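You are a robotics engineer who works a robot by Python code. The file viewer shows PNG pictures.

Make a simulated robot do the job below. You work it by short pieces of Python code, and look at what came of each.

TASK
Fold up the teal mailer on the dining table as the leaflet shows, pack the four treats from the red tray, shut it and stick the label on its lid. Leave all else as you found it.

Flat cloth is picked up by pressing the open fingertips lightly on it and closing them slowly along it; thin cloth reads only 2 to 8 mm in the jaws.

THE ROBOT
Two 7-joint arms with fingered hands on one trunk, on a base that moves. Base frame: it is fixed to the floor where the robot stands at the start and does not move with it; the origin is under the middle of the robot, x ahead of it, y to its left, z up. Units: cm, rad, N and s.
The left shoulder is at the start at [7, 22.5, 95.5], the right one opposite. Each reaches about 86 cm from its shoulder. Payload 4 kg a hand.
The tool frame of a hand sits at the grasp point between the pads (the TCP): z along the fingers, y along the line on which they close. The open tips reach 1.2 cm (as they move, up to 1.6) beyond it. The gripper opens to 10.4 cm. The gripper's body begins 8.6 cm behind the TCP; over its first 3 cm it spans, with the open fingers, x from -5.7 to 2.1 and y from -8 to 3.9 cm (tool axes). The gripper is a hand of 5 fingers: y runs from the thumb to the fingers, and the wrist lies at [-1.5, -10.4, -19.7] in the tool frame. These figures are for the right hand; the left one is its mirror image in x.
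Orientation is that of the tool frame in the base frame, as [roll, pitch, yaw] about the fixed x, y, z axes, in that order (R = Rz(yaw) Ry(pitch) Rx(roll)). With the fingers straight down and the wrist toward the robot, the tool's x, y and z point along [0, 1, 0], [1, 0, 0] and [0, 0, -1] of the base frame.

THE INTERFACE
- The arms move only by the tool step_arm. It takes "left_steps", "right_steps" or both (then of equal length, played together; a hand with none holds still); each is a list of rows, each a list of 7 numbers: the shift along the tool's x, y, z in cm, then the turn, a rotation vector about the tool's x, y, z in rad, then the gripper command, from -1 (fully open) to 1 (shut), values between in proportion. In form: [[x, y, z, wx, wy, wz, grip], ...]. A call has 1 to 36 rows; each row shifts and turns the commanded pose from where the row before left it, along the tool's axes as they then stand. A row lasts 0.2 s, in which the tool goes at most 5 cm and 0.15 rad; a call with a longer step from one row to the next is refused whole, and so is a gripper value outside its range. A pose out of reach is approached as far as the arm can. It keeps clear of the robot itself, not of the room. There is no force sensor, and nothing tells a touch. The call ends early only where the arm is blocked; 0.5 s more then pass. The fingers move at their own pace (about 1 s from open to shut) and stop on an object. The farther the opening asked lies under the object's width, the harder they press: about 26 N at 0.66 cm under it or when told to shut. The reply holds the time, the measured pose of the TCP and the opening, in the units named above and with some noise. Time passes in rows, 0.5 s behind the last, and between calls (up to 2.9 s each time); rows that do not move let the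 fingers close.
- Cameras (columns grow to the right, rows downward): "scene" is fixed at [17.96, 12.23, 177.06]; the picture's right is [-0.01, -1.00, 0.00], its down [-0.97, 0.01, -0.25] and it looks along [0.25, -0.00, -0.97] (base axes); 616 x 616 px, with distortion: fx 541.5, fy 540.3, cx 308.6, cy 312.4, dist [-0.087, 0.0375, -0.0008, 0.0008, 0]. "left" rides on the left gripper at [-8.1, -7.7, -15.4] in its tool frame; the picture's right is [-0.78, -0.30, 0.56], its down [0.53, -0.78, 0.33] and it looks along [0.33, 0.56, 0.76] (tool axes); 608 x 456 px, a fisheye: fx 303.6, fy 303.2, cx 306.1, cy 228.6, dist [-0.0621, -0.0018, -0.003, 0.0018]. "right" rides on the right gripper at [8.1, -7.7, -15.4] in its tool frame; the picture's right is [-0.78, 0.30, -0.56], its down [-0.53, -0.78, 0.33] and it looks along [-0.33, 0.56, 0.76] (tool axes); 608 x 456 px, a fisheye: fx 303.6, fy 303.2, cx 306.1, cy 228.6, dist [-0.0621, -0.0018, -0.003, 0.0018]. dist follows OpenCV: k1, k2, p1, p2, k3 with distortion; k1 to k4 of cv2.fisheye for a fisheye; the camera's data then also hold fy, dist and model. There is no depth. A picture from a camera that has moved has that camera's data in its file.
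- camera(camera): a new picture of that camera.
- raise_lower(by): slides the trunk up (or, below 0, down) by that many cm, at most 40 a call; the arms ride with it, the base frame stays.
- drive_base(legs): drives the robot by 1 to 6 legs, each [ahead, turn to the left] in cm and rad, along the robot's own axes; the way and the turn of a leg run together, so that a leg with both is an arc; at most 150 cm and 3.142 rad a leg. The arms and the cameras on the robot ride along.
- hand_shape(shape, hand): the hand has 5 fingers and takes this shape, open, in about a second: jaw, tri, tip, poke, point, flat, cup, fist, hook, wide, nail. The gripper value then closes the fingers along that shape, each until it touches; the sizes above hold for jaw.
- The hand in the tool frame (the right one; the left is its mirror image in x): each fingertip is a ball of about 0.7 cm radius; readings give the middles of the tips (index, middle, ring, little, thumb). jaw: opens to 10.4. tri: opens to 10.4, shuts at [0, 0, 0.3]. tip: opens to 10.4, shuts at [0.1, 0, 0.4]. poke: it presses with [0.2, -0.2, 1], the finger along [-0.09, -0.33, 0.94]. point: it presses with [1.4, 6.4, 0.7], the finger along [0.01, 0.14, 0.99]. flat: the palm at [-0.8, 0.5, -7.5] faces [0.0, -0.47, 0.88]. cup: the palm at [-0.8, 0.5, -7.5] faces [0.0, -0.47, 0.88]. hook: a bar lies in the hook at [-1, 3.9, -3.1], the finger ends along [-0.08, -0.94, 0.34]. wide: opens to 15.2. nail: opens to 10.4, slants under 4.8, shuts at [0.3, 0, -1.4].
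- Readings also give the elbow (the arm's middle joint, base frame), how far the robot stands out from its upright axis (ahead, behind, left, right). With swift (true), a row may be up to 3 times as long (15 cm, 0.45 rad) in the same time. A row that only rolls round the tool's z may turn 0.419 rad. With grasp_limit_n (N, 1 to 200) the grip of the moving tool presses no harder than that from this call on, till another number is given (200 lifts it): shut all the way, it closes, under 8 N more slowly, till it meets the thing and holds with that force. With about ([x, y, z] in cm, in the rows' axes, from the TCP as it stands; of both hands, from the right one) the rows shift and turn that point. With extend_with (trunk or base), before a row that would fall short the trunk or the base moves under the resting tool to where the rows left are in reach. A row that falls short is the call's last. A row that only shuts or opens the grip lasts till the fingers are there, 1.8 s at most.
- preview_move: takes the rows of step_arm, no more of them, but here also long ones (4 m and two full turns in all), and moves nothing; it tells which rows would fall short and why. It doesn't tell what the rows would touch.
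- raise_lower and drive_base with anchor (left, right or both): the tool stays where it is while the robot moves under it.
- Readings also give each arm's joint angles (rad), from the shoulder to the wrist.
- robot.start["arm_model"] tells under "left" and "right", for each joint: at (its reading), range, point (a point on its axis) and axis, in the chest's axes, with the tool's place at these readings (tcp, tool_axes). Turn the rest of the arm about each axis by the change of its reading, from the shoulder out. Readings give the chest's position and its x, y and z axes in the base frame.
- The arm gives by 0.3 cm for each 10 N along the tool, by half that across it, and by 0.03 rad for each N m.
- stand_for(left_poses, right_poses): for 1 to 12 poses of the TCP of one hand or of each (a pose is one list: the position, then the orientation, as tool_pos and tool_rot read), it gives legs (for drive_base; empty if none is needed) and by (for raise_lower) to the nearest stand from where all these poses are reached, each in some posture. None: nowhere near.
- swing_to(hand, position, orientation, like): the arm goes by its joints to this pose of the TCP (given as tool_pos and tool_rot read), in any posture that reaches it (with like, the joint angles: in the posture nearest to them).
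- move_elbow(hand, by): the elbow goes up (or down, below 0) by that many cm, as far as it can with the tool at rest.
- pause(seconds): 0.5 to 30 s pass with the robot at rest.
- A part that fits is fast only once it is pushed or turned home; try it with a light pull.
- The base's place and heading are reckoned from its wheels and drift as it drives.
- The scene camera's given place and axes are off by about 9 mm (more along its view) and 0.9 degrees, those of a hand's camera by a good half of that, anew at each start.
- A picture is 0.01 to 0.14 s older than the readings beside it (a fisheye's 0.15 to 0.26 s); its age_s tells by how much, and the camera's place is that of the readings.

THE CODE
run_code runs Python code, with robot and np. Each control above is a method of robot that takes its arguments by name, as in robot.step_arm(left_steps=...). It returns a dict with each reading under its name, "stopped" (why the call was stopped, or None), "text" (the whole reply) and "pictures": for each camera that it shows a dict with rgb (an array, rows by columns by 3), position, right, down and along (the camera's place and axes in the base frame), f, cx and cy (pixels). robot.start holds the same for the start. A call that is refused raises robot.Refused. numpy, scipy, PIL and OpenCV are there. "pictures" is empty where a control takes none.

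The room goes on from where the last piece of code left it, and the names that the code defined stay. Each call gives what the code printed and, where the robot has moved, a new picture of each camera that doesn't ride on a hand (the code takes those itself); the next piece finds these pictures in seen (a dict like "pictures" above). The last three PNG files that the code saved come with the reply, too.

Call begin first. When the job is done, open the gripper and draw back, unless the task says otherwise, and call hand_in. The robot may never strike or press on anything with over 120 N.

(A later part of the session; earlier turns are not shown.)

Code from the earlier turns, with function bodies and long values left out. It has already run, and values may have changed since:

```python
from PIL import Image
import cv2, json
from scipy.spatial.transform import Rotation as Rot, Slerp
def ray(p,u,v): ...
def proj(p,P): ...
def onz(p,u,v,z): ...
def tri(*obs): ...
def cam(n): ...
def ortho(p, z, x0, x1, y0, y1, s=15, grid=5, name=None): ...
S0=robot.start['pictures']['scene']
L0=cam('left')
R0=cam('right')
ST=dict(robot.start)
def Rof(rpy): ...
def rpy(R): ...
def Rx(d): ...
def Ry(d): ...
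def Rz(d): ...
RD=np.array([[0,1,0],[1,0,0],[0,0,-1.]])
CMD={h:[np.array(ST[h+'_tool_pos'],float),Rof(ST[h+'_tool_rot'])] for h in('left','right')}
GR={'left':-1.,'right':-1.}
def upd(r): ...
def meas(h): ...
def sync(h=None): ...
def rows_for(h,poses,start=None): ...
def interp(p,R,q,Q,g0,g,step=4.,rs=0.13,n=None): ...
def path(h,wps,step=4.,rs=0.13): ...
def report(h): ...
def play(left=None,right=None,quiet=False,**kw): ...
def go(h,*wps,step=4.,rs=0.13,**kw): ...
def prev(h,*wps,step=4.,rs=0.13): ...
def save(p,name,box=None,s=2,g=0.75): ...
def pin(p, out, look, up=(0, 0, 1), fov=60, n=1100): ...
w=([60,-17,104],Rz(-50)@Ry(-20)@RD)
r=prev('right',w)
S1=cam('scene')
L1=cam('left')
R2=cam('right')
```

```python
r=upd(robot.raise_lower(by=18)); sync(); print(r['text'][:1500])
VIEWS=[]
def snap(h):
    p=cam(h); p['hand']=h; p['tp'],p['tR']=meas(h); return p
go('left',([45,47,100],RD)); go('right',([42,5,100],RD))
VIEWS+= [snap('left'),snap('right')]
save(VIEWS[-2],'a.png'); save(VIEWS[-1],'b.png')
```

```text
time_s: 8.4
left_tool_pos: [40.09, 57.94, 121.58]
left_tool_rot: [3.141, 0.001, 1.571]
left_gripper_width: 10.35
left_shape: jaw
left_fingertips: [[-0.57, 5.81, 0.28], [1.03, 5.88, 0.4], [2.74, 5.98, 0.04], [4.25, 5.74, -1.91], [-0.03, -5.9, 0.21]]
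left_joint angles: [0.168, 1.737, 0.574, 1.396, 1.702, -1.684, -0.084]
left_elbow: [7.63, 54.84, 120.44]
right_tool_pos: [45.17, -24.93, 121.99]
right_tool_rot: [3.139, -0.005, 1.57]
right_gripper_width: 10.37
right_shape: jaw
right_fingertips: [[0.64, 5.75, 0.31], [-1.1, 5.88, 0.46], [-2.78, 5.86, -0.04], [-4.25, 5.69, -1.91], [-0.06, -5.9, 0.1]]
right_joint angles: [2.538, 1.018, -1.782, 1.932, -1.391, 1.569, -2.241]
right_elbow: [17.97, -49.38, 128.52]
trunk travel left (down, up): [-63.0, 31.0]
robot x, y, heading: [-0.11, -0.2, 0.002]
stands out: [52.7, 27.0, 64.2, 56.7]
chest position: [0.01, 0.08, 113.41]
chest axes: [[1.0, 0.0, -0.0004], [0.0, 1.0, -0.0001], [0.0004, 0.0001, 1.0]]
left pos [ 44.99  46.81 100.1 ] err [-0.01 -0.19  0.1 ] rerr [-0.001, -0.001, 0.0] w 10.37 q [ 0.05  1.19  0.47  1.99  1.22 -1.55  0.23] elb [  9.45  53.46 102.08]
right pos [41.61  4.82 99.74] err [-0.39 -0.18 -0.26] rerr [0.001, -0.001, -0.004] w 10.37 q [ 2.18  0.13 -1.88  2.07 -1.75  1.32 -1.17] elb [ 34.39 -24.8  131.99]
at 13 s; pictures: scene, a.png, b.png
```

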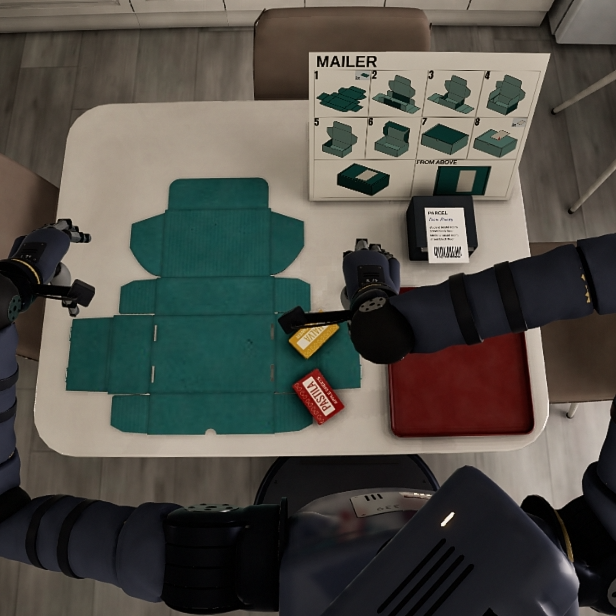

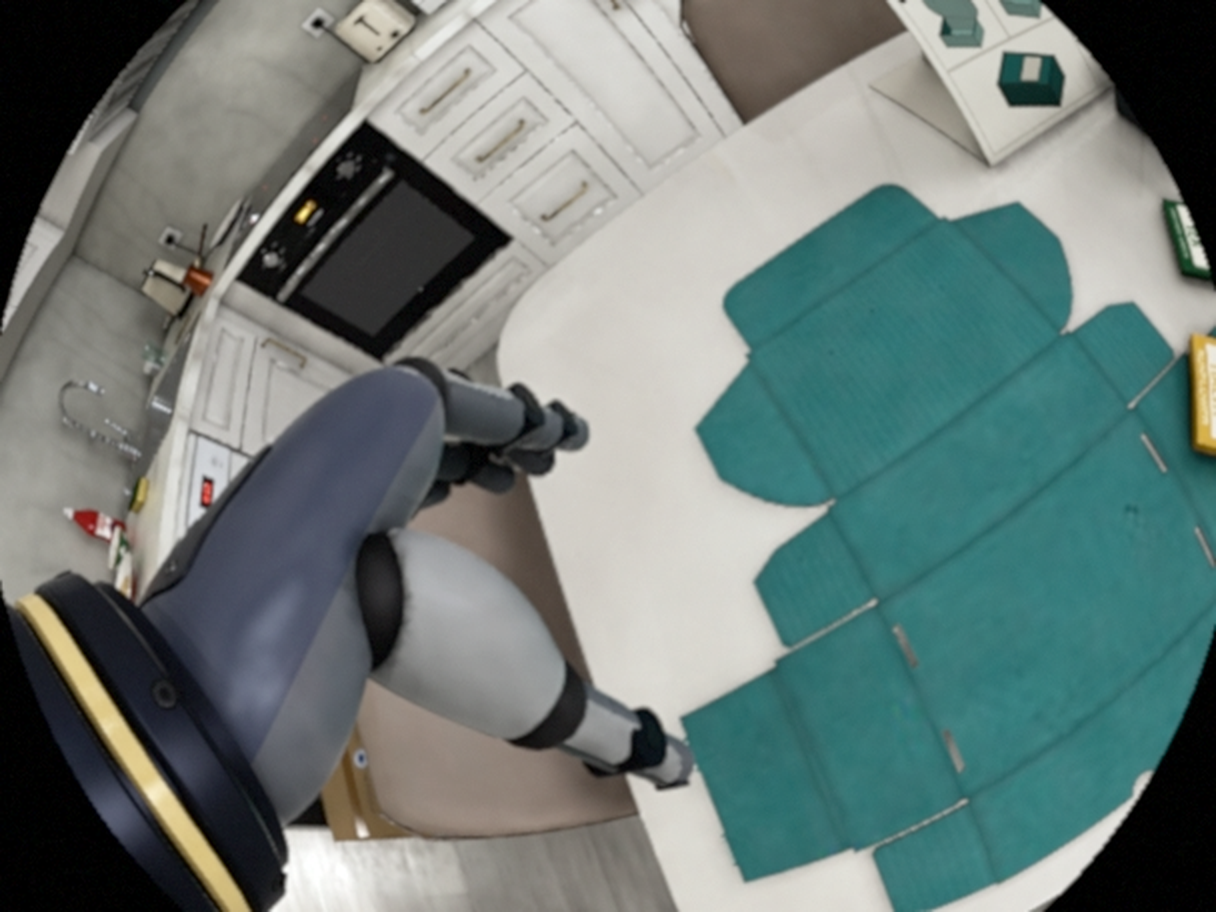

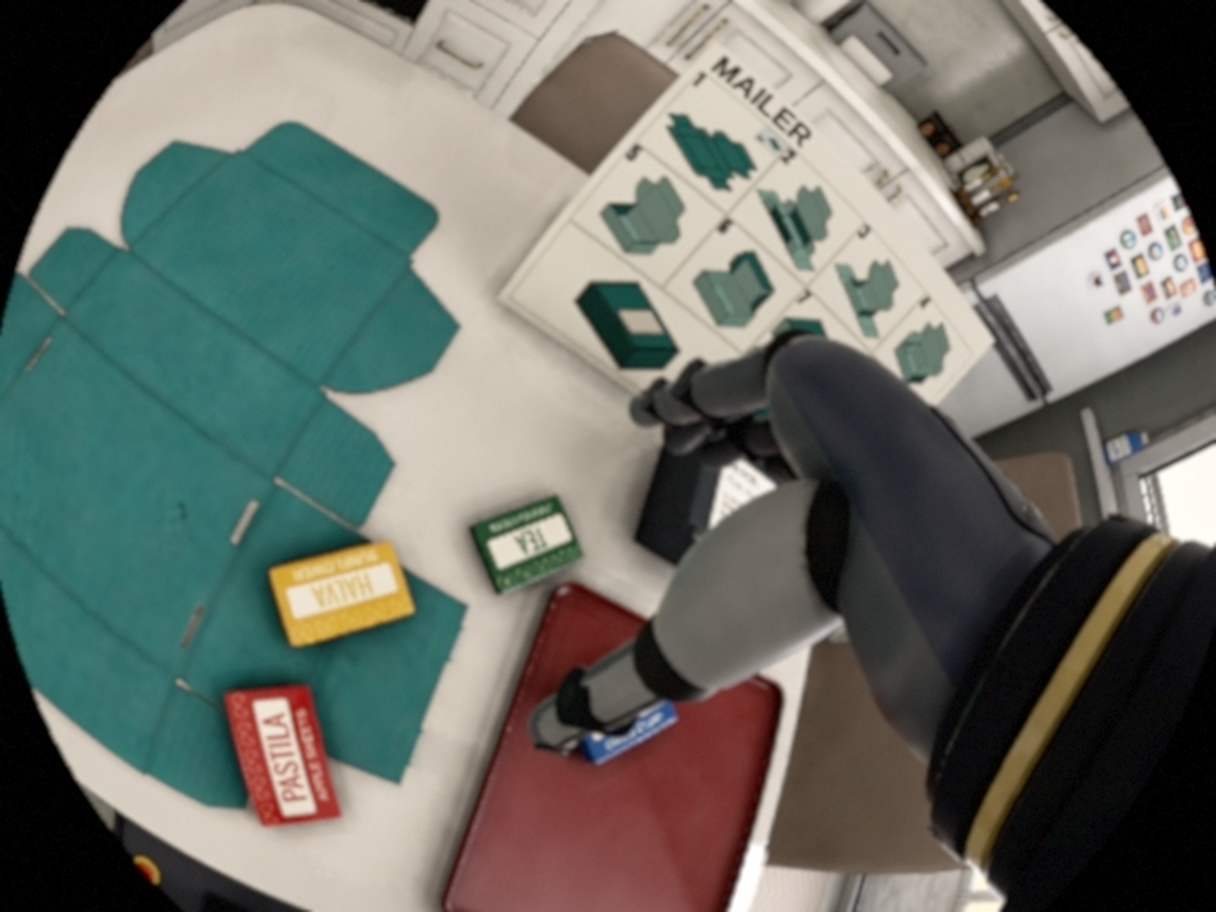

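```python
def trygo(h,*w,**kw):
    ps=path(h,w)
    if len(ps)>36: ps=[ps[i] for i in np.linspace(0,len(ps)-1,36).astype(int)]
    r=robot.preview_move(**{h+'_steps':rows_for(h,ps)})
    if 'every row is in reach' in r['text']: return go(h,*w,**kw)
    print('NOT REACHED',r['text'][:600]); return False
def pause(t=0.5): return upd(robot.pause(seconds=t))
for w in [([48,40,92],Rz(-30)@RD),([40,50,90],Rz(-60)@RD),([55,40,95],Rx(-25)@RD),([40,45,88],Ry(-25)@RD)]:
    if trygo('left',w): pause(); VIEWS.append(snap('left'))
go('left',([40,58,104],RD))
for w in [([48,15,92],Rz(30)@RD),([42,22,92],Rz(60)@RD),([50,22,95],Rx(20)@Rz(20)@RD),([42,15,92],Ry(-20)@Rz(20)@RD)]:
    if trygo('right',w): pause(); VIEWS.append(snap('right'))
def sheet(ps,name,cols=3):
    rows=(len(ps)+cols-1)//cols; I=Image.new('RGB',(608*cols,456*rows))
    for i,p in enumerate(ps): I.paste(Image.fromarray((255*(p['rgb']/255.)**.75).astype(np.uint8)).resize((608,456)),(608*(i%cols),456*(i//cols)))
    I.save(name)
sheet(VIEWS[2:],'a.png')
```

```text
left pos [48.13 40.02 92.1 ] err [0.13 0.02 0.1 ] rerr [-0.004, 0.004, -0.002] w 10.37 q [ 0.21  1.12  0.09  1.89  1.37 -1.36 -0.24] elb [11.81 52.11 99.91]
left pos [40.04 49.9  90.13] err [ 0.04 -0.1   0.13] rerr [-0.005, -0.003, 0.001] w 10.37 q [-0.09  1.12  0.48  1.6   1.72 -1.66 -1.09] elb [ 7.62 52.75 99.71]
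left pos [55.1  40.14 95.27] err [0.1  0.14 0.27] rerr [0.002, -0.001, 0.002] w 10.37 q [ 0.48  1.06 -0.08  1.65  1.39 -1.3   0.29] elb [ 16.13  51.08 100.06]
left pos [39.96 44.86 88.2 ] err [-0.04 -0.14  0.2 ] rerr [0.0, 0.001, -0.001] w 10.37 q [-0.58  0.58  0.78  2.27  1.01 -0.91 -0.12] elb [-6.58 41.67 90.2 ]
left pos [ 39.94  58.18 104.11] err [-0.06  0.18  0.11] rerr [-0.0, 0.0, 0.005] w 10.37 q [-0.48  1.29  1.09  1.73  1.44 -1.54 -0.1 ] elb [  4.12  54.68 106.31]
right pos [47.98 14.69 91.87] err [-0.02 -0.31 -0.13] rerr [-0.009, -0.001, 0.002] w 10.37 q [ 1.94 -0.02 -1.99  1.71 -1.95  0.92 -1.7 ] elb [ 37.85 -19.72 124.5 ]
right pos [41.84 21.8  91.82] err [-0.16 -0.2  -0.18] rerr [-0.003, -0.007, 0.0] w 10.37 q [ 1.68 -0.06 -1.72  1.65 -1.96  0.92 -2.3 ] elb [ 39.55 -18.47 116.37]
right pos [49.94 21.77 94.64] err [-0.06 -0.23 -0.36] rerr [-0.002, -0.004, 0.003] w 10.37 q [ 1.55  0.01 -1.61  1.62 -2.31  1.09 -1.57] elb [ 39.97 -20.48 112.77]
right pos [41.91 14.86 92.08] err [-0.09 -0.14  0.08] rerr [0.002, -0.003, 0.001] w 10.37 q [ 1.52 -0.08 -1.74  1.99 -2.63  1.71 -1.46] elb [ 39.68 -18.07 111.52]
at 31 s; pictures: scene, a.png
```

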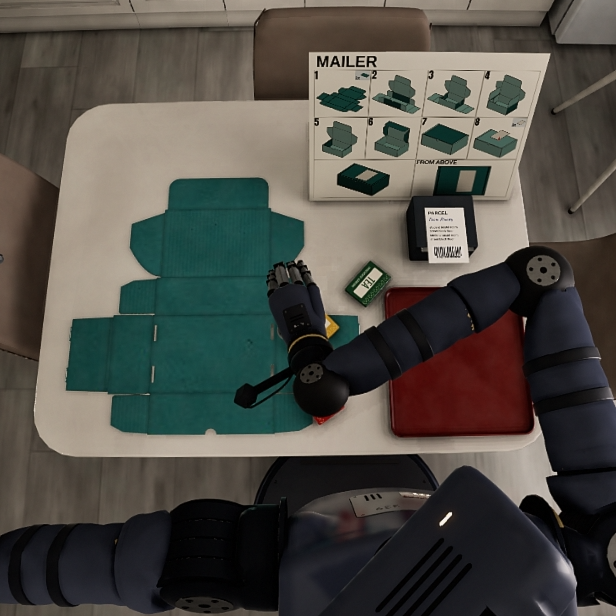

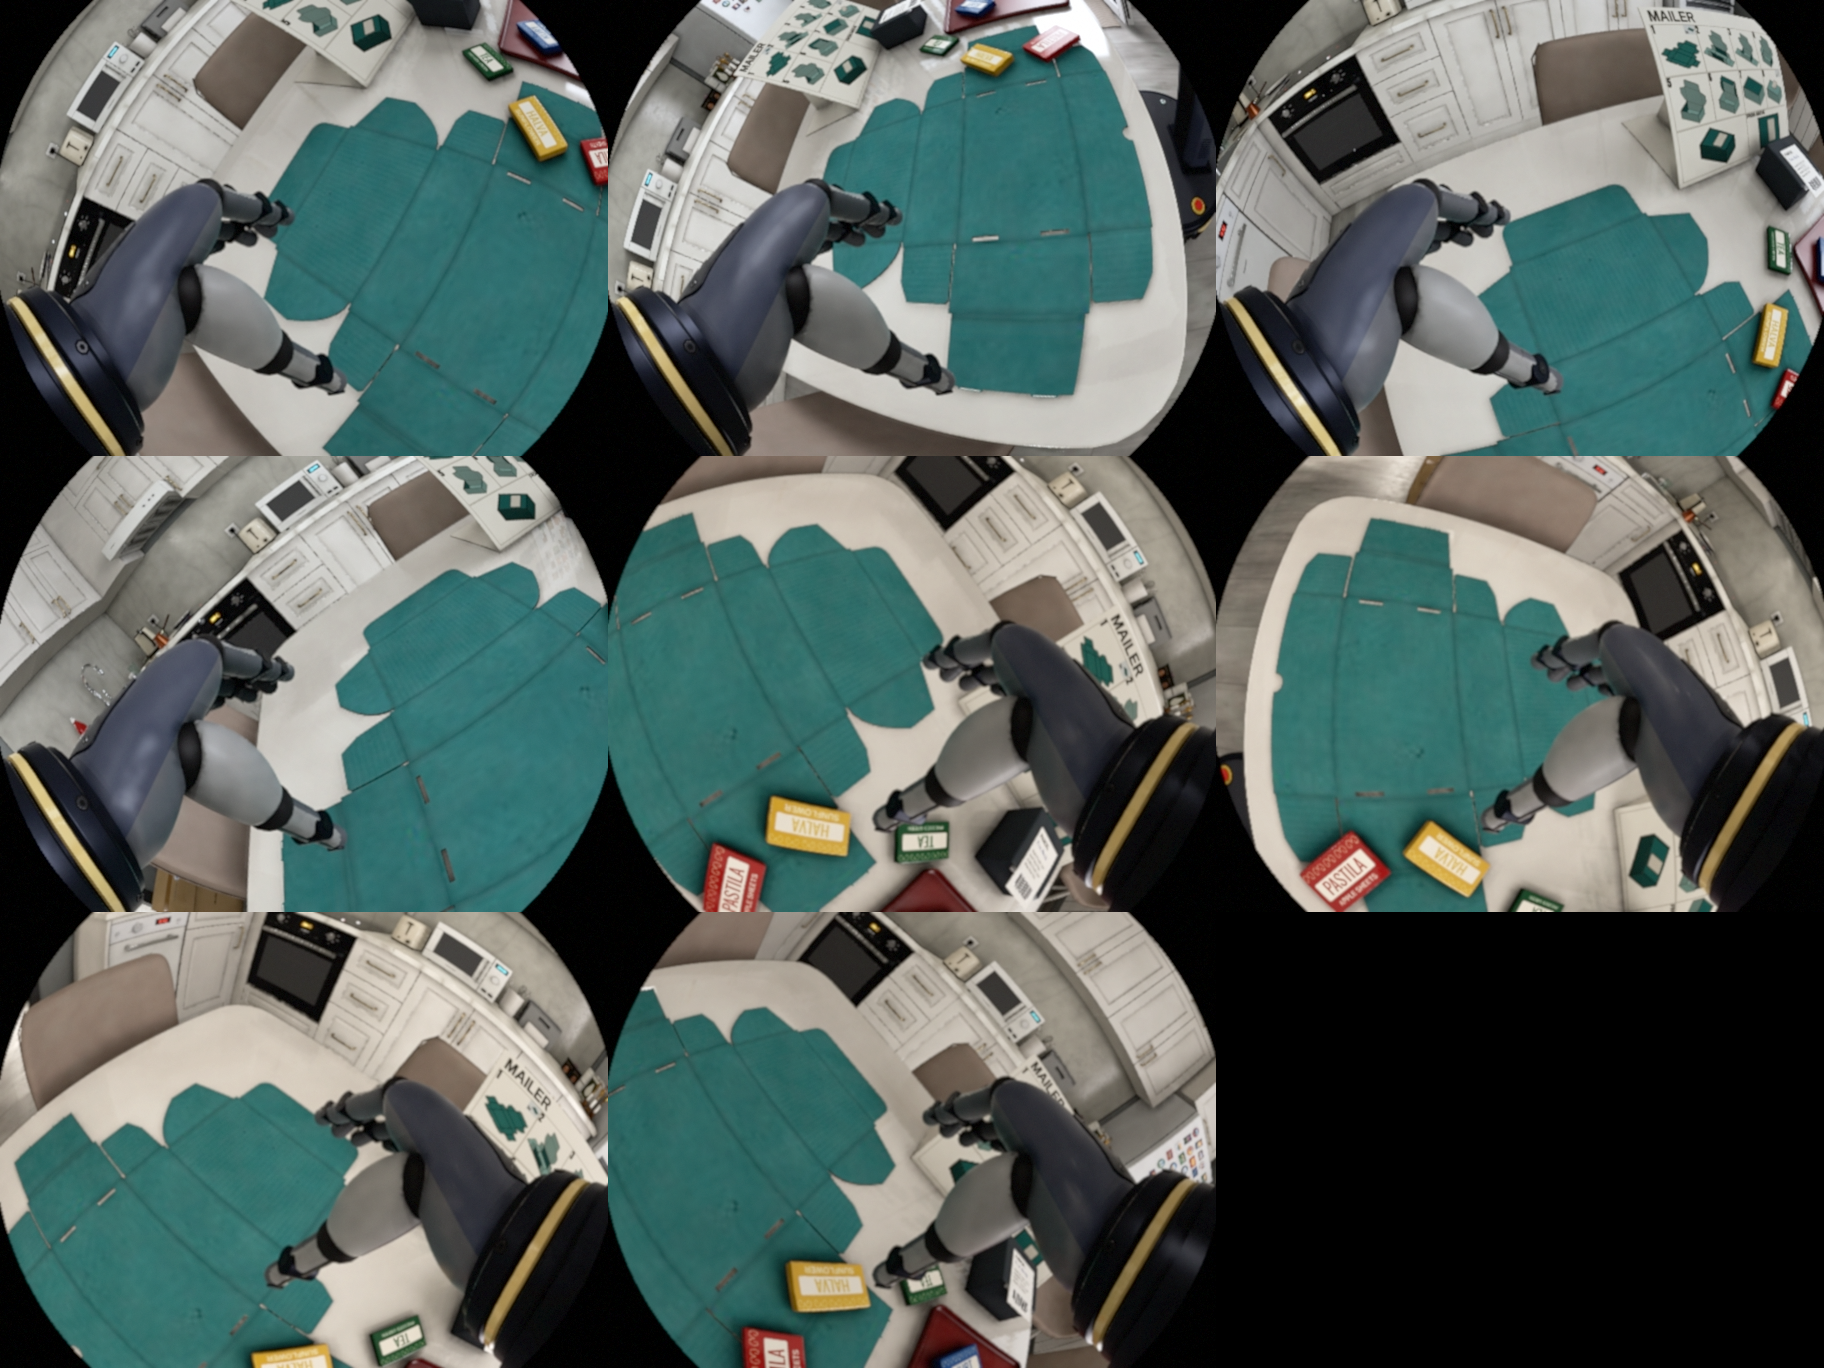

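```python
from scipy import ndimage as ni
from scipy.optimize import least_squares
def tealness(rgb,s=4):
    f=cv2.resize(rgb.astype(np.float32),None,fx=s,fy=s,interpolation=cv2.INTER_CUBIC)
    return f
def edge_pts(p,s=4):
    f=tealness(p['rgb'],s); R_,G_,B_=f[...,0],f[...,1],f[...,2]
    teal=(G_>R_*1.5)&(B_>R_*1.4)&(G_>35)&(B_>0.75*G_)
    teal=ni.binary_opening(teal,iterations=3); lab,n=ni.label(teal); big=np.argmax(np.bincount(lab.ravel())[1:])+1; teal=ni.binary_fill_holes(lab==big)
    tab=(R_>120)&(abs(R_-G_)<25)&(abs(R_-B_)<45)
    # half level in red channel
    lo=ni.minimum_filter(ni.gaussian_filter(R_,1),6*s); hi=ni.maximum_filter(ni.gaussian_filter(R_,1),6*s)
    m=(R_<(lo+hi)/2)&ni.binary_dilation(teal,iterations=2*s) | ni.binary_erosion(teal,iterations=s)
    m=ni.binary_closing(m,iterations=2*s)
    cs,_=cv2.findContours(m.astype(np.uint8),cv2.RETR_EXTERNAL,cv2.CHAIN_APPROX_NONE); c=max(cs,key=len)[:,0,:]
    near=ni.binary_dilation(ni.binary_erosion(tab,iterations=2*s),iterations=4*s)
    c=c[near[c[:,1],c[:,0]]]
    return (c+.5)/s-.5,m
def rays(p,uv):
    xd=(uv[:,0]-p['cx'])/p['f']; yd=(uv[:,1]-p['cy'])/p['fy']; rd=np.hypot(xd,yd); k=p['dist']; th=rd.copy()
    for _ in range(30): th=rd/(1+k[0]*th**2+k[1]*th**4+k[2]*th**6+k[3]*th**8)
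    s=np.sin(th)/rd; return np.stack([xd*s,yd*s,np.cos(th)],1)
def corr(p,d):
    C=np.stack([p['right'],p['down'],p['along']],1); U,_,Vt=np.linalg.svd(C); C=U@Vt
    q=dict(p); q['position']=np.array(p['position'])+C@d[:3]; C2=C@Rot.from_rotvec(d[3:]).as_matrix()
    q['right'],q['down'],q['along']=C2.T; return q
e,mS=edge_pts(S1); sd=(ni.distance_transform_edt(~mS)-ni.distance_transform_edt(mS))/4
okS=np.zeros(mS.shape,bool); ee=np.round((e+.5)*4-.5).astype(int); okS[ee[:,1],ee[:,0]]=1; okS=ni.distance_transform_edt(~okS)/4
for q in (L0,L1): q['hand']='left'
for q in (R0,R2): q['hand']='right'
ALL=VIEWS+[L0,L1,R0,R2]; EP=[rays(p,edge_pts(p)[0][::25]) for p in ALL]; print([len(x) for x in EP])
def res(x):
    S=corr(S1,x[0:6]); out=[]
    for i,(p,c) in enumerate(zip(ALL,EP)):
        q=corr(p,(x[6:12] if p['hand']=='left' else x[12:18])+x[19+6*i:25+6*i]); d=c@np.stack([q['right'],q['down'],q['along']])
        P=q['position']+d*((x[18]-q['position'][2])/d[:,2])[:,None]; uv=(proj(S,P)+.5)*4-.5
        out.append(ni.map_coordinates(sd,[uv[:,1],uv[:,0]],order=1,mode='nearest')*0.19/0.15)
    pri=[x[0:3]/0.9,x[3:6]/0.015,x[6:9]/0.4,x[9:12]/0.008,x[12:15]/0.4,x[15:18]/0.008,(x[19:].reshape(-1,6)/np.array([.1,.1,.1,.003,.003,.003])).ravel()]
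    o=np.concatenate(out); o=np.sign(o)*np.sqrt(2*np.log1p(o*o/2))*0.6
    return np.concatenate([o]+pri)
x0=np.zeros(19+6*len(ALL)); x0[18]=75.2
sol=least_squares(res,x0,x_scale=np.array(([1,1,1,.02,.02,.02]*3+[1]+[1,1,1,.02,.02,.02]*len(ALL))),diff_step=None,max_nfev=40)
X=sol.x; print(np.round(X[:19],4).tolist(),sol.cost,np.median(abs(sol.fun)))
cov=np.linalg.inv(sol.jac.T@sol.jac); print(np.round(np.sqrt(np.diag(cov))[:19],4).tolist())
print(np.round(X[19:].reshape(-1,6)*[1,1,1,100,100,100],2))
```

```text
[133, 113, 103, 161, 102, 95, 113, 120, 86, 92, 140, 117, 103, 31]
[0.2526, 0.4104, -0.3805, 0.012, 0.0038, -0.0096, 0.0793, -0.3379, 0.4946, 0.0051, 0.0112, -0.0025, -0.1557, 0.2899, -0.3585, -0.0041, 0.0019, 0.0068, 75.0581] 75.12640498634808 0.20321063815876855
[0.282, 0.2619, 0.2784, 0.0023, 0.0027, 0.0025, 0.1149, 0.1086, 0.1428, 0.002, 0.0019, 0.0022, 0.1316, 0.1207, 0.1409, 0.0022, 0.002, 0.0022, 0.1754]
[[ 0.01  0.02  0.06 -0.03 -0.06 -0.05]
 [-0.11  0.01  0.03 -0.07 -0.23 -0.16]
 [-0.05 -0.01 -0.03  0.07 -0.04 -0.07]
 [ 0.    0.01  0.06 -0.1  -0.02  0.04]
 [ 0.01 -0.05 -0.11  0.16  0.18 -0.03]
 [-0.01 -0.01  0.02 -0.04  0.01 -0.02]
 [ 0.02  0.   -0.04  0.11 -0.01  0.05]
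 [ 0.01 -0.05  0.    0.2  -0.01 -0.1 ]
 [-0.    0.06 -0.03 -0.21 -0.02 -0.12]
 [-0.02  0.01  0.   -0.07 -0.07 -0.01]
 [ 0.01  0.01  0.04  0.03 -0.04  0.09]
 [ 0.04  0.02 -0.01 -0.02  0.13  0.01]
 [ 0.03  0.02 -0.03 -0.03 -0.04  0.01]
 [ 0.07 -0.04  0.04  0.01  0.4   0.43]]
at 31 s; pictures: none, as the robot has not moved
```

```python
CAL={'scene':X[0:6].copy(),'left':X[6:12].copy(),'right':X[12:18].copy()}
def cam(n): return corr(robot.camera(camera=n)['pictures'][n],CAL[n])
SC=corr(S1,CAL['scene']); V=[corr(p,CAL[p['hand']]) for p in ALL]
ortho(SC,75.1,15,78,-5,63,s=22,name='a.png')
ims=[ortho(p,77.5,20,58,-20,20,s=14) for p in (SC,V[1],V[2],V[3],V[6],V[7])]
I=Image.new('RGB',(560*3,532*2))
for i,m in enumerate(ims): I.paste(m,(560*(i%3),532*(i//3)))
I.save('b.png')
```

```text
at 31 s; pictures: a.png, b.png
```

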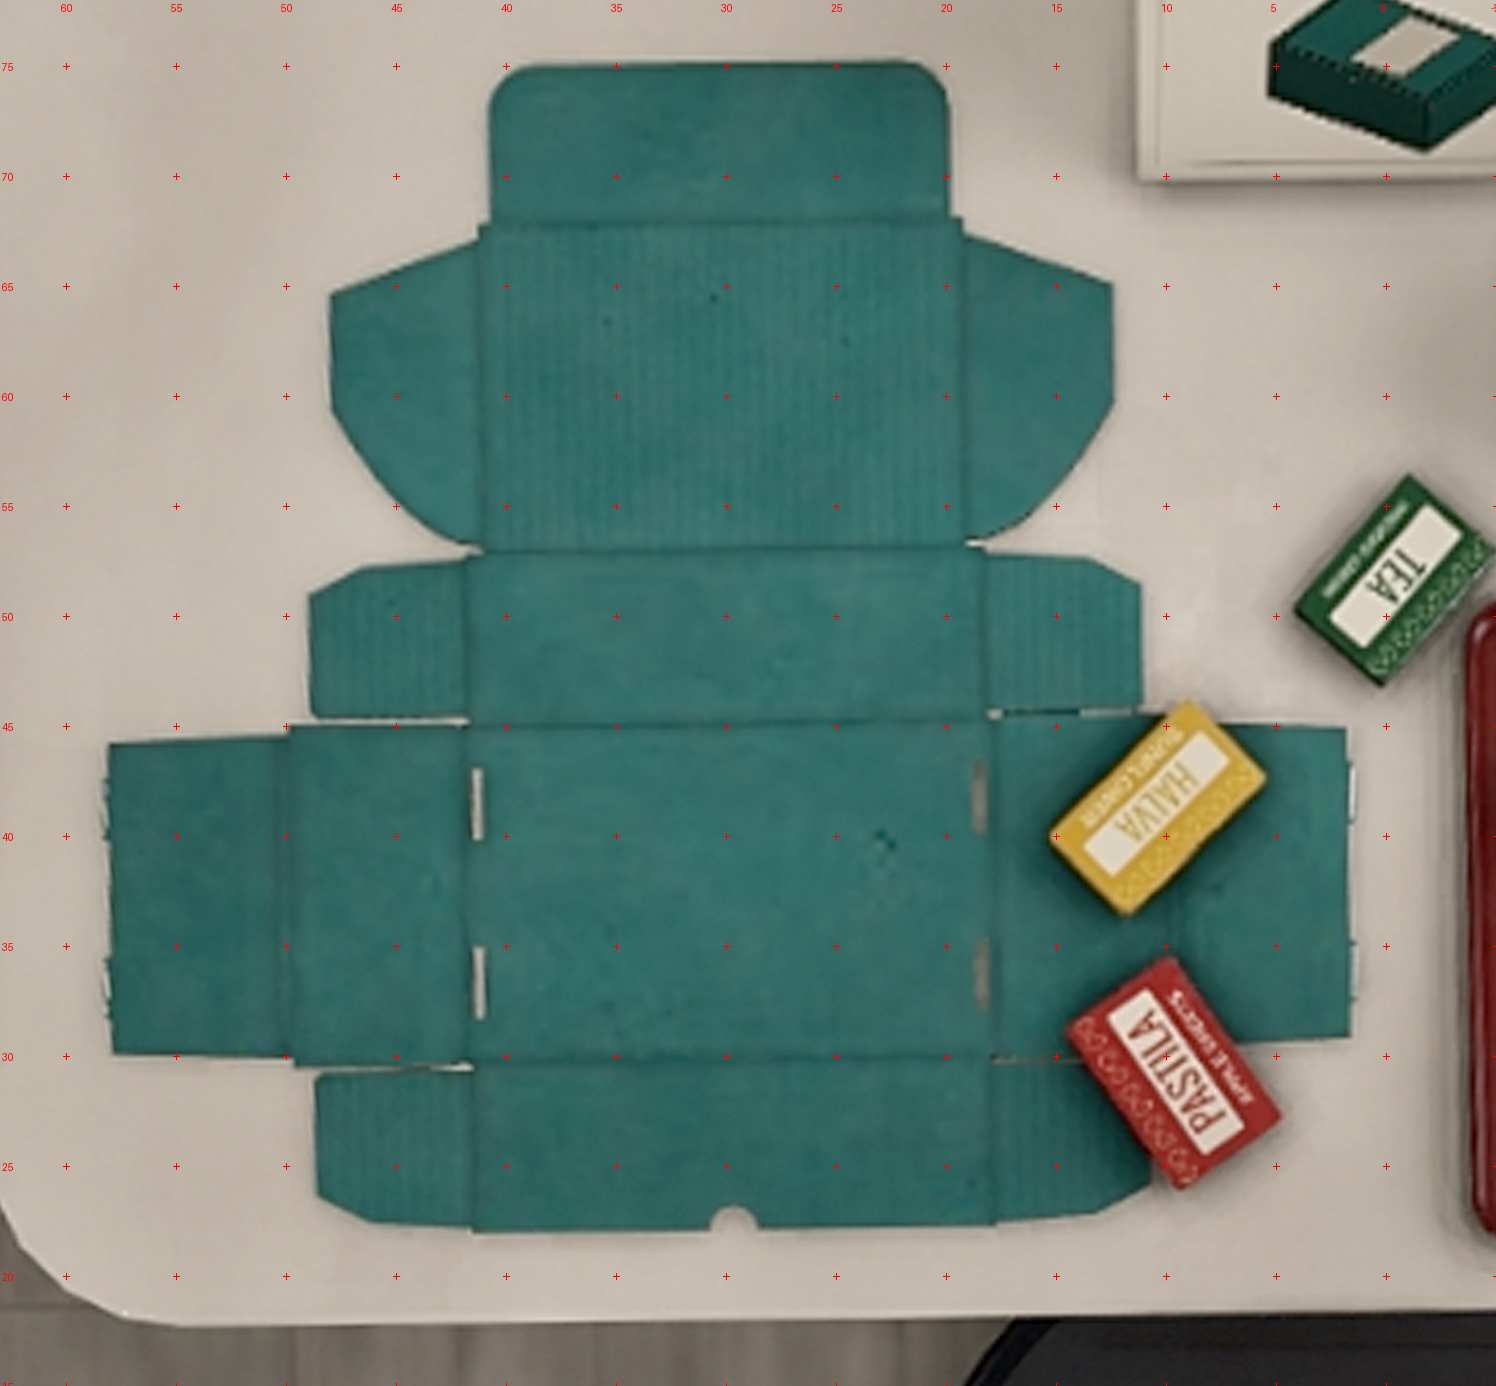

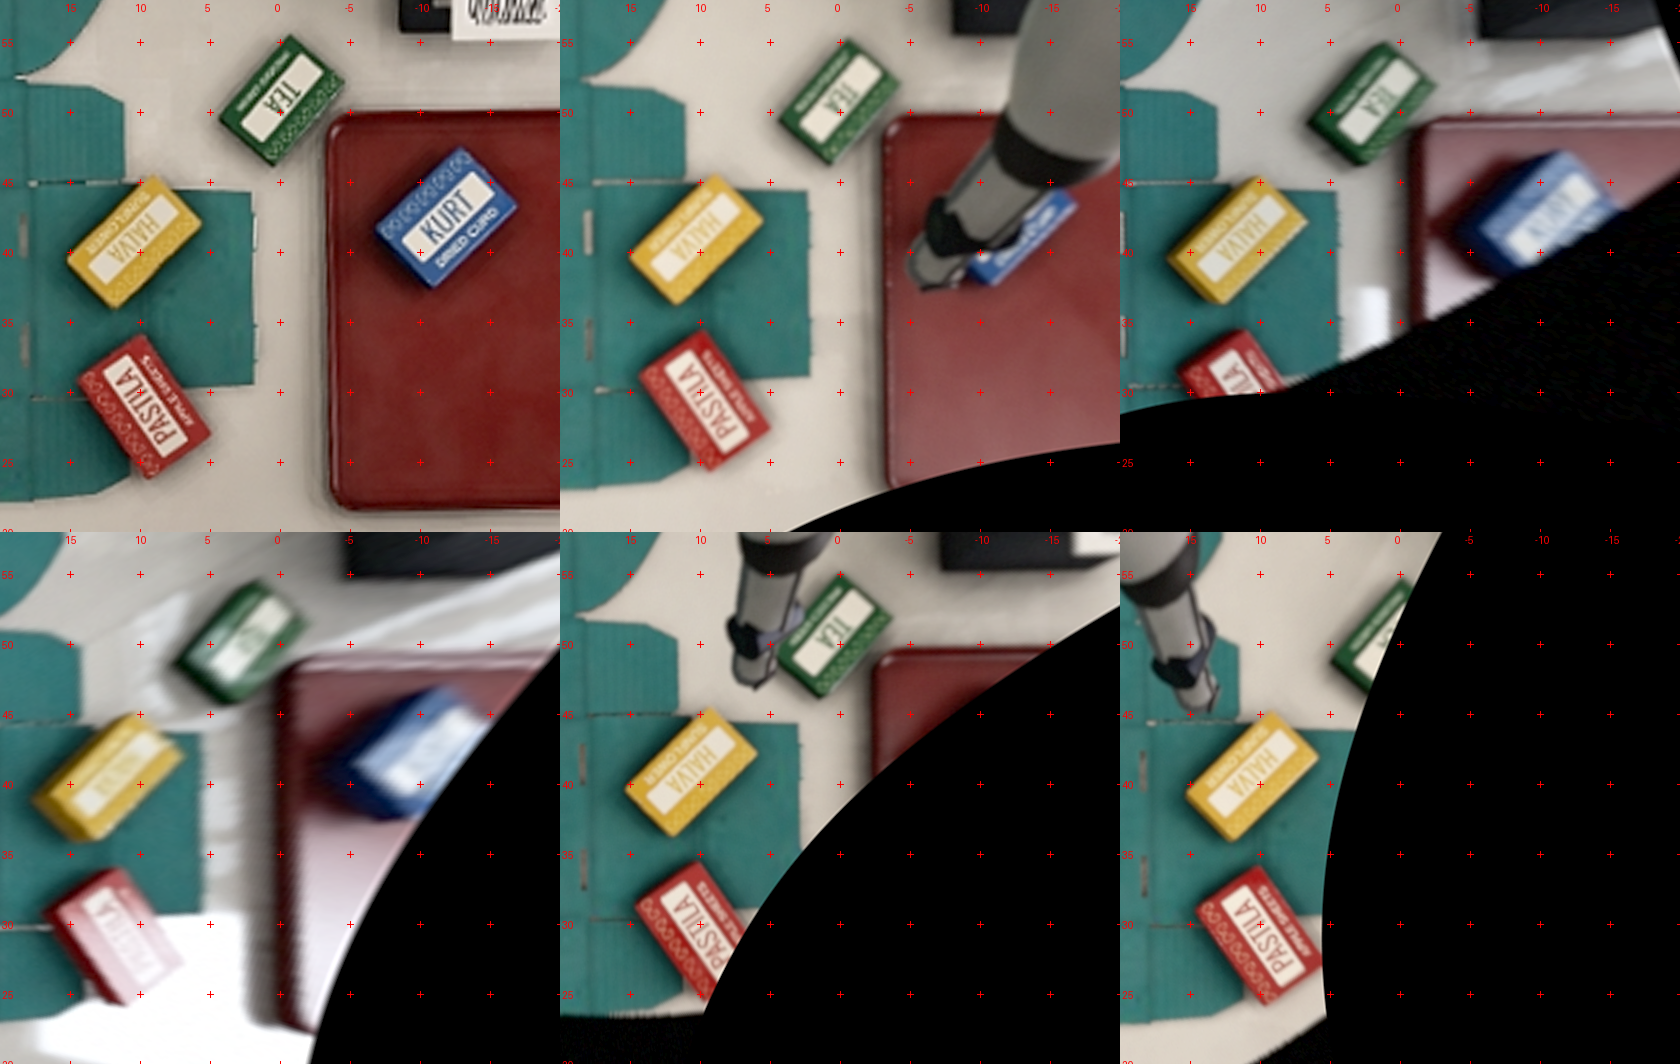

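```python
def gw(w,full=10.4): return 1-2*w/full
def grip(h,g,n=1,**kw):
    p,R=CMD[h]; return play(**{h:[(p,R,g)]*n},**kw)
Rh=Rz(43)@RD
c=np.array([40.8,10.4,0])-0.0*Rh[:,0]
trygo('right',([c[0],c[1],84],Rh,gw(8.5)))
trygo('right',([c[0],c[1],79.5],Rh),step=2)
p=cam('right'); save(p,'a.png'); print(ST['right_fingertips'])
```

```text
right pos [40.69 10.32 84.  ] err [-0.11 -0.08  0.  ] rerr [-0.005, -0.002, -0.001] w 8.34 q [ 1.45  0.23 -1.76  2.01 -2.38  1.15 -1.91] elb [ 39.4  -28.12 108.66]
right pos [40.58 10.27 79.32] err [-0.22 -0.13 -0.18] rerr [-0.003, -0.003, -0.0] w 8.35 q [ 1.35  0.22 -1.84  1.95 -2.52  1.1  -1.88] elb [ 38.85 -27.78 105.83]
[[0.53, 5.11, 0.39], [-1.1, 4.93, 0.49], [-2.83, 4.99, -0.01], [-4.37, 4.9, -1.57], [0.04, -5.02, 0.25]]
at 34 s; pictures: scene, a.png
```

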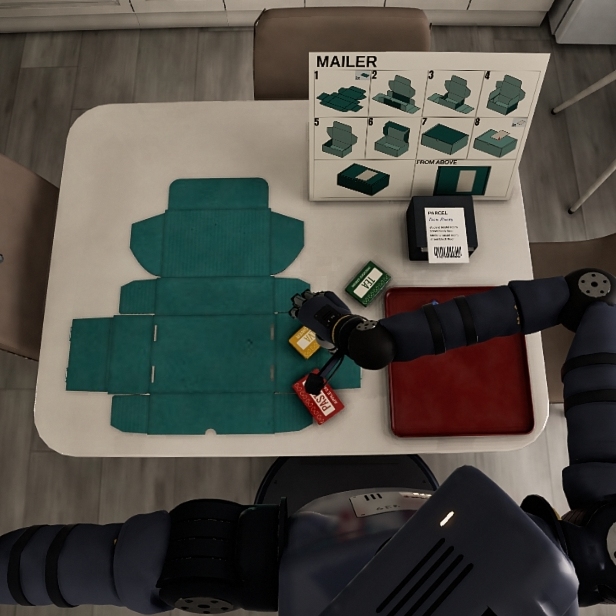

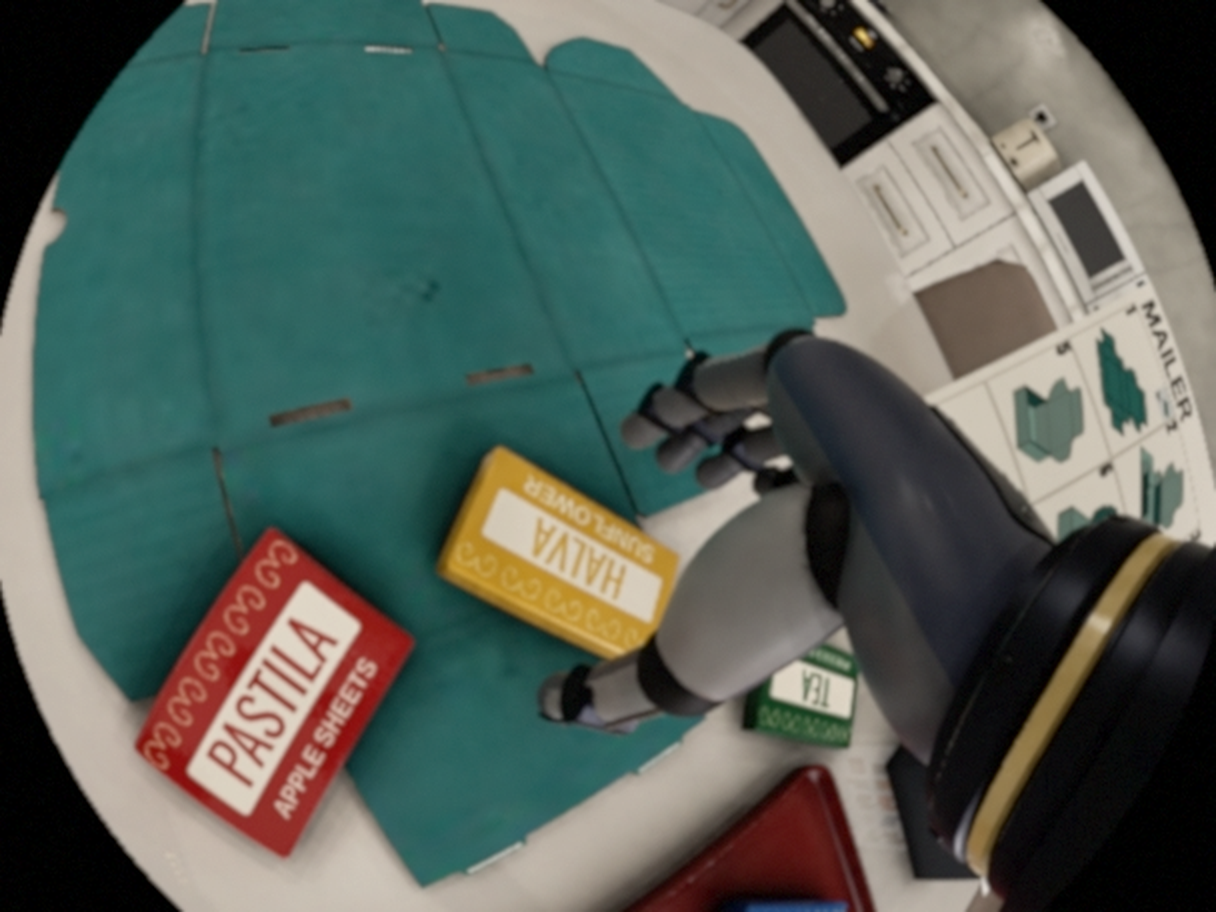

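```python
def avg(n=5):
    A={h:[[],[]] for h in CMD}
    for _ in range(n):
        pause(0.5)
        for h in CMD:
            p,R=meas(h); A[h][0].append(p); A[h][1].append(R)
    return {h:[np.mean(A[h][0],0),Rot.from_matrix(np.array(A[h][1])).mean().as_matrix()] for h in CMD}
def resync(hs=('left','right'),n=6):
    a=avg(n)
    for h in hs: print(h,'bias',a[h][0]-CMD[h][0]); CMD[h]=a[h]
resync()
go('right',([40.8,10.4,76.7],Rh),step=1)
grip('right',1,grasp_limit_n=10); print(ST['right_fingertips'])
go('right',([40.8,10.4,84],Rh),step=1.5)
save(cam('right'),'a.png')
```

```text
left bias [0.06 0.29 0.02]
right bias [-0.23 -0.14 -0.15]
right pos [40.86 10.53 76.73] err [0.06 0.13 0.03] rerr [-0.003, -0.002, -0.001] w 8.35 q [ 1.31  0.21 -1.87  1.9  -2.57  1.06 -1.88] elb [ 38.37 -27.33 104.47]
right pos [40.84 10.53 76.72] err [0.04 0.13 0.02] rerr [-0.004, -0.002, -0.001] w 4.48 q [ 1.31  0.21 -1.87  1.9  -2.57  1.06 -1.88] elb [ 38.37 -27.33 104.47]
[[0.6, 3.01, 0.45], [-1.12, 3.0, 0.41], [-2.84, 3.01, 0.0], [-4.3, 2.72, -1.22], [0.05, -2.95, 0.2]]
right pos [40.84 10.5  84.16] err [0.04 0.1  0.16] rerr [-0.004, -0.002, -0.001] w 4.38 q [ 1.45  0.23 -1.77  2.   -2.4   1.14 -1.91] elb [ 39.18 -27.96 109.41]
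at 41 s; pictures: scene, a.png
```

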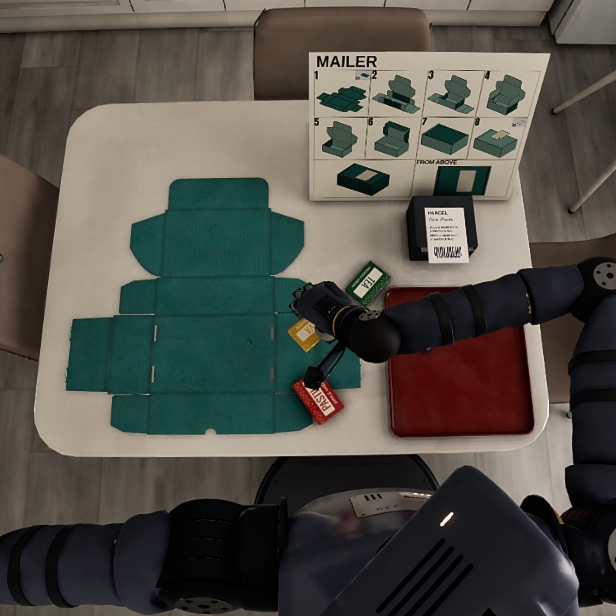

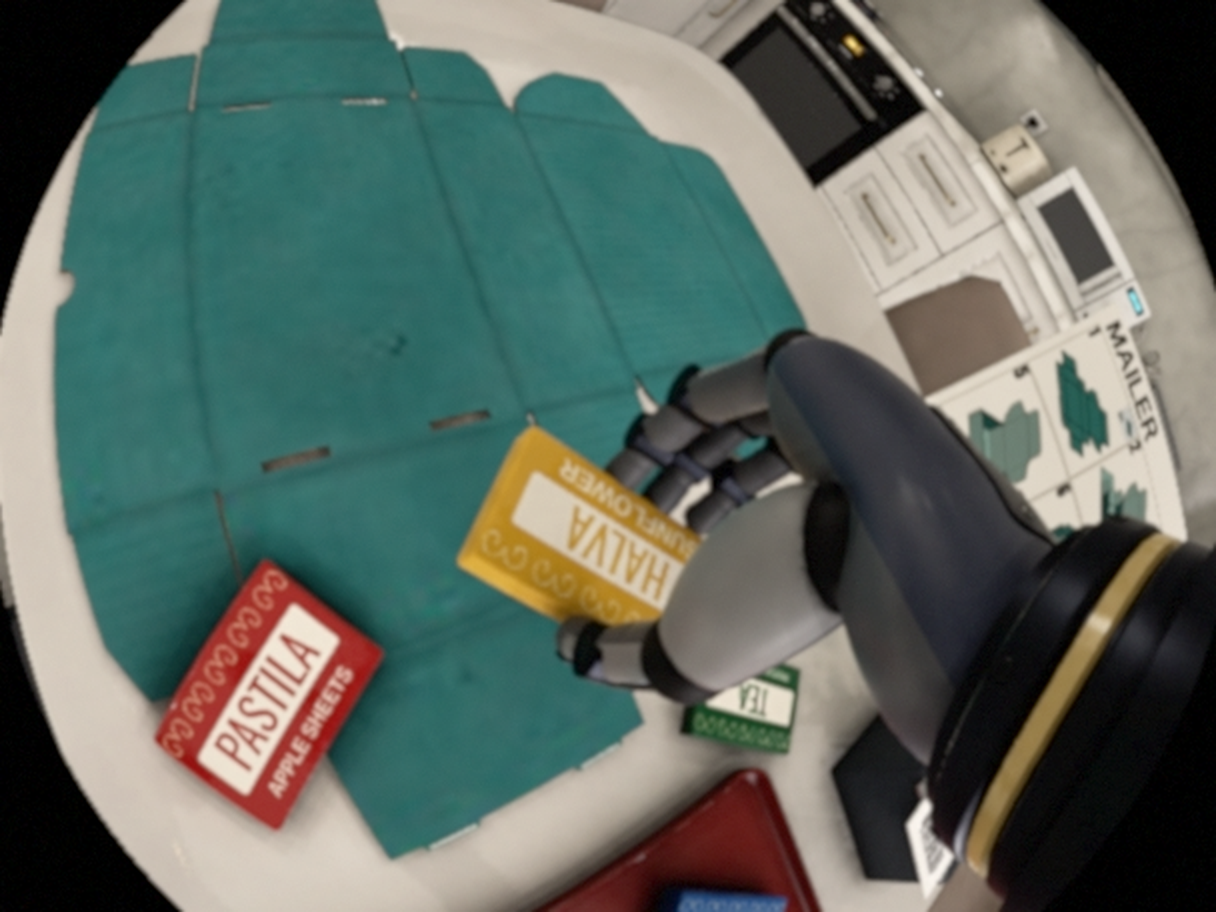

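```python
ok=trygo('right',([36,0,86],Rz(25)@RD),([31,-22.5,84],Rz(0)@RD))
if ok:
    go('right',([31,-22.5,77.15],None),step=1.2); save(cam('right'),'a.png')
    grip('right',gw(8)); go('right',([31,-22.5,86],None),step=2); save(cam('right'),'b.png')
    prev('right',([29,9.7,86],Rz(-55)@RD),([29,9.7,77],None))
    prev('right',([29,9.7,86],Rz(35)@RD),([29,9.7,77],None))
```

```text
NOT REACHED right hand would fall short: row 5, 6, 7, 8, 9 (row 5: joint 4 at its end (1 is at the shoulder); short by 2.0 cm and 0.035 rad; the last pose is in reach with the trunk moved by 10.0 cm; with extend_with the robot looks for a place from which the rows are in reach)
right fingertips at the last pose, as now bent (base frame): [[34.1, -22.0, 83.7], [34.1, -23.7, 83.7], [34.2, -25.4, 84.1], [33.9, -26.9, 85.3], [28.0, -22.5, 83.8]]
at 41 s; pictures: scene
```

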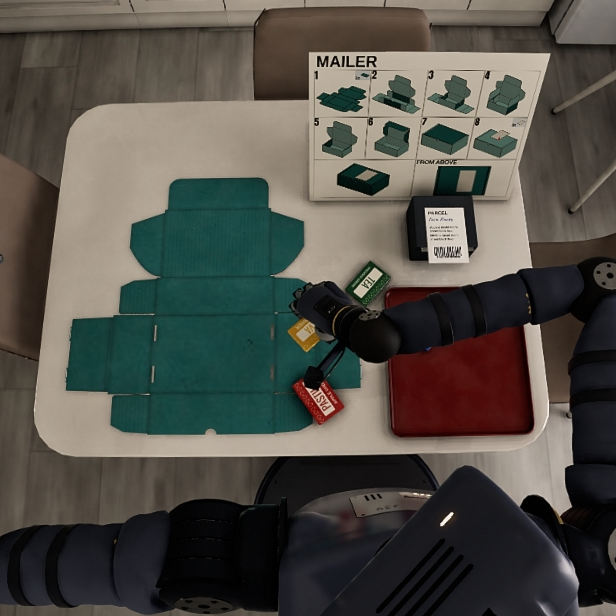

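```python
def trunk(by,**kw):
    z0=ST['chest position'][2]; r=upd(robot.raise_lower(by=by,**kw)); 
    if r['stopped']: print('STOPPED',r['stopped'])
    resync(n=5); print('chest',ST['chest position'])
trunk(12)
ok=trygo('right',([36,0,88],Rz(25)@RD),([31,-22.5,84],Rz(0)@RD))
if ok:
    go('right',([31,-22.5,77.15],None),step=1.2); save(cam('right'),'a.png')
    grip('right',gw(8)); go('right',([31,-22.5,86],None),step=2); save(cam('right'),'b.png')
    prev('right',([29,9.7,86],Rz(-55)@RD),([29,9.7,77],None))
    prev('right',([29,9.7,86],Rz(35)@RD),([29,9.7,77],None))
```

```text
left bias [ 0.13 -0.02 11.95]
right bias [-0.01 -0.02 12.14]
chest [-0.09, 0.04, 125.52]
NOT REACHED right hand would fall short: row 7, 8, 9, 10 (row 7: joint 3, 5 at its end (1 is at the shoulder); short by 4.2 cm and 0.07 rad; another posture of the arm reaches the last pose; with extend_with the robot looks for a place from which the rows are in reach)
right fingertips at the last pose, as now bent (base frame): [[34.0, -21.9, 83.6], [34.1, -23.6, 83.6], [34.1, -25.3, 84.0], [33.8, -26.8, 85.2], [28.0, -22.5, 83.7]]
at 46 s; pictures: scene
```

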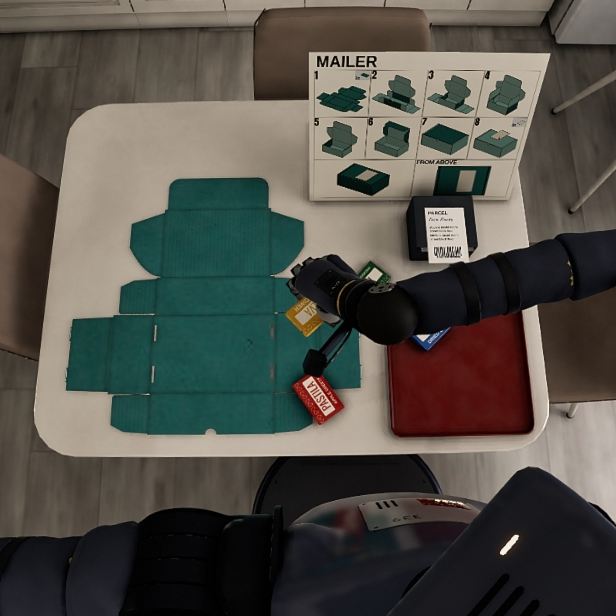

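```python
AM={h:{k:np.array(v,float) for k,v in robot.start['arm_model'][h].items()} for h in('left','right')}
def rod(a,t):
    K=np.array([[0,-a[2],a[1]],[a[2],0,-a[0]],[-a[1],a[0],0]]); return np.eye(3)+np.sin(t)*K+(1-np.cos(t))*K@K
for h in AM: AM[h]['axis']/=np.linalg.norm(AM[h]['axis'],axis=1)[:,None]
def fk(h,q,full=False):
    m=AM[h]; R=np.eye(3); t=np.zeros(3); P=[];A=[]
    for i in range(7):
        P.append(R@m['point'][i]+t); A.append(R@m['axis'][i])
        Q=rod(m['axis'][i],q[i]-m['at'][i]); t=t+R@(m['point'][i]-Q@m['point'][i]); R=R@Q
    p=R@m['tcp']+t; T=R@m['tool_axes'].T
    return (p,T,np.array(P),np.array(A)) if full else (p,T)
def chest(): return np.array(ST['chest position']),np.array(ST['chest axes']).T
def ik(h,p,R,q0,ch=None,it=60,center=0.0):
    c,C=ch if ch is not None else chest(); p=C.T@(np.array(p,float)-c); R=C.T@R; lo,hi=AM[h]['range'].T; q=np.array(q0,float); mid=(lo+hi)/2; hr=(hi-lo)/2
    for k in range(it):
        a,T,P,A=fk(h,q,True); e=np.r_[(p-a)/30,Rot.from_matrix(R@T.T).as_rotvec()]
        J=np.vstack([np.cross(A,a-P).T/30,A.T]); Jp=J.T@np.linalg.inv(J@J.T+1e-3*np.eye(6))
        u=(q-mid)/hr; dq=Jp@e+(np.eye(7)-Jp@J)@(-center*u**5*(k<it-8)); n=abs(dq).max()
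        q=np.clip(q+dq*min(1,0.4/max(n,1e-9)),lo,hi)
        if np.linalg.norm(e)<2e-4 and (center==0): break
    a,T,P,A=fk(h,q,True); err=np.linalg.norm(p-a)+30*np.linalg.norm(Rot.from_matrix(R@T.T).as_rotvec())
    return q,err,float(np.minimum(q-lo,hi-q).min()),C@P[3]+c
def iks(h,p,R,ch=None,n=14):
    rng=np.random.default_rng(0); lo,hi=AM[h]['range'].T; out=[]
    for _ in range(n):
        q,e,m,el=ik(h,p,R,lo+(hi-lo)*(0.15+0.7*rng.random(7)),ch,center=0.5,it=70)
        if e<0.3 and not any(abs(q-o[0]).max()<0.25 for o in out): out.append((q,m,el))
    return sorted(out,key=lambda o:-o[1])
for h in AM:
    p,T=fk(h,ST[h+'_joint angles']); print(h,p+chest()[0],meas(h)[0]); print(fk(h,np.zeros(7),True)[2:],fk(h,np.zeros(7)))
for o in iks('right',[31,-22.5,80],RD): print(o)
print()
for o in iks('right',[36,0,88],Rz(25)@RD): print(o)
print()
for o in iks('left',[36,0,88],Rz(-25)@RD): print(o)
```

```text
left [ 39.88  58.22 116.21] [ 40.19  58.27 115.98]
(array([[  6.99,  15.48,   0.01],
       [  6.99,  22.48,   0.01],
       [  6.99,  22.48,  -9.89],
       [  8.99,  22.49, -32.99],
       [  7.  ,  22.49, -42.92],
       [  7.01,  22.5 , -64.  ],
       [  7.01,  22.5 , -69.5 ]]), array([[ 0., -1., -0.],
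       [ 1.,  0.,  0.],
       [-0., -0.,  1.],
       [ 0., -1., -0.],
       [-0., -0.,  1.],
       [ 0., -1., -0.],
       [-0., -0.,  1.]])) (array([  3.48,  21.  , -86.04]), array([[-0. ,  0.8, -0.6],
       [ 1. ,  0. ,  0. ],
       [ 0. , -0.6, -0.8]]))
right [40.78 10.39 96.24] [40.78 10.41 96.16]
(array([[  6.99, -15.52,   0.  ],
       [  6.99, -22.52,  -0.  ],
       [  7.  , -22.52,  -9.9 ],
       [  9.  , -22.51, -33.  ],
       [  7.  , -22.5 , -42.92],
       [  7.  , -22.49, -63.99],
       [  7.  , -22.49, -69.5 ]]), array([[ 0., -1., -0.],
       [-1.,  0., -0.],
       [ 0.,  0., -1.],
       [ 0., -1., -0.],
       [ 0.,  0., -1.],
       [ 0., -1., -0.],
       [ 0.,  0., -1.]])) (array([  3.48, -20.99, -86.04]), array([[-0. ,  0.8, -0.6],
       [ 1. ,  0. ,  0. ],
       [ 0. , -0.6, -0.8]]))
(array([ 0.05,  1.1 , -1.08,  2.32, -0.16, -1.14,  1.42]), 0.19093886890291323, array([  8.73, -51.14, 109.15]))
(array([-0.54,  0.61, -0.29,  2.32, -0.07, -1.07,  0.7 ]), 0.1907625854070356, array([ -5.46, -40.93, 101.04]))
(array([ 2.93,  2.14,  2.37,  2.32, -0.14, -1.12,  1.23]), 0.03324466563409034, array([  4.4 , -49.58, 106.76]))

(array([ 0.67,  0.49, -1.39,  2.23,  0.19, -1.5 ,  1.09]), 0.2798015436503043, array([ 25.74, -36.3 , 102.14]))
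(array([ 0.13,  0.25, -0.88,  2.23, -0.04, -1.55,  0.51]), 0.2796615401398239, array([ 12.48, -29.25,  93.65]))
(array([ 1.27,  0.43, -1.98,  2.23, -2.79,  1.35, -1.5 ]), 0.07124803484700815, array([ 36.04, -34.49, 115.57]))
(array([-0.35, -0.4 , -0.43,  2.23,  2.81,  1.38,  2.8 ]), 0.0, array([-1.71, -8.82, 96.68]))

(array([ 0.14,  0.25, -0.88,  2.23, -0.04, -1.55,  0.51]), 0.28134242500486506, array([12.52, 29.28, 93.65]))
(array([ 0.67,  0.49, -1.39,  2.23,  0.19, -1.5 ,  1.09]), 0.28131803232418795, array([ 25.76,  36.3 , 102.13]))
(array([ 1.27,  0.43, -1.98,  2.23, -2.79,  1.35, -1.5 ]), 0.07232283660157446, array([ 36.08,  34.48, 115.6 ]))
(array([-0.35, -0.4 , -0.43,  2.23,  2.81,  1.38,  2.8 ]), 0.0, array([-1.7 ,  8.86, 96.67]))
at 46 s; pictures: none, as the robot has not moved
```

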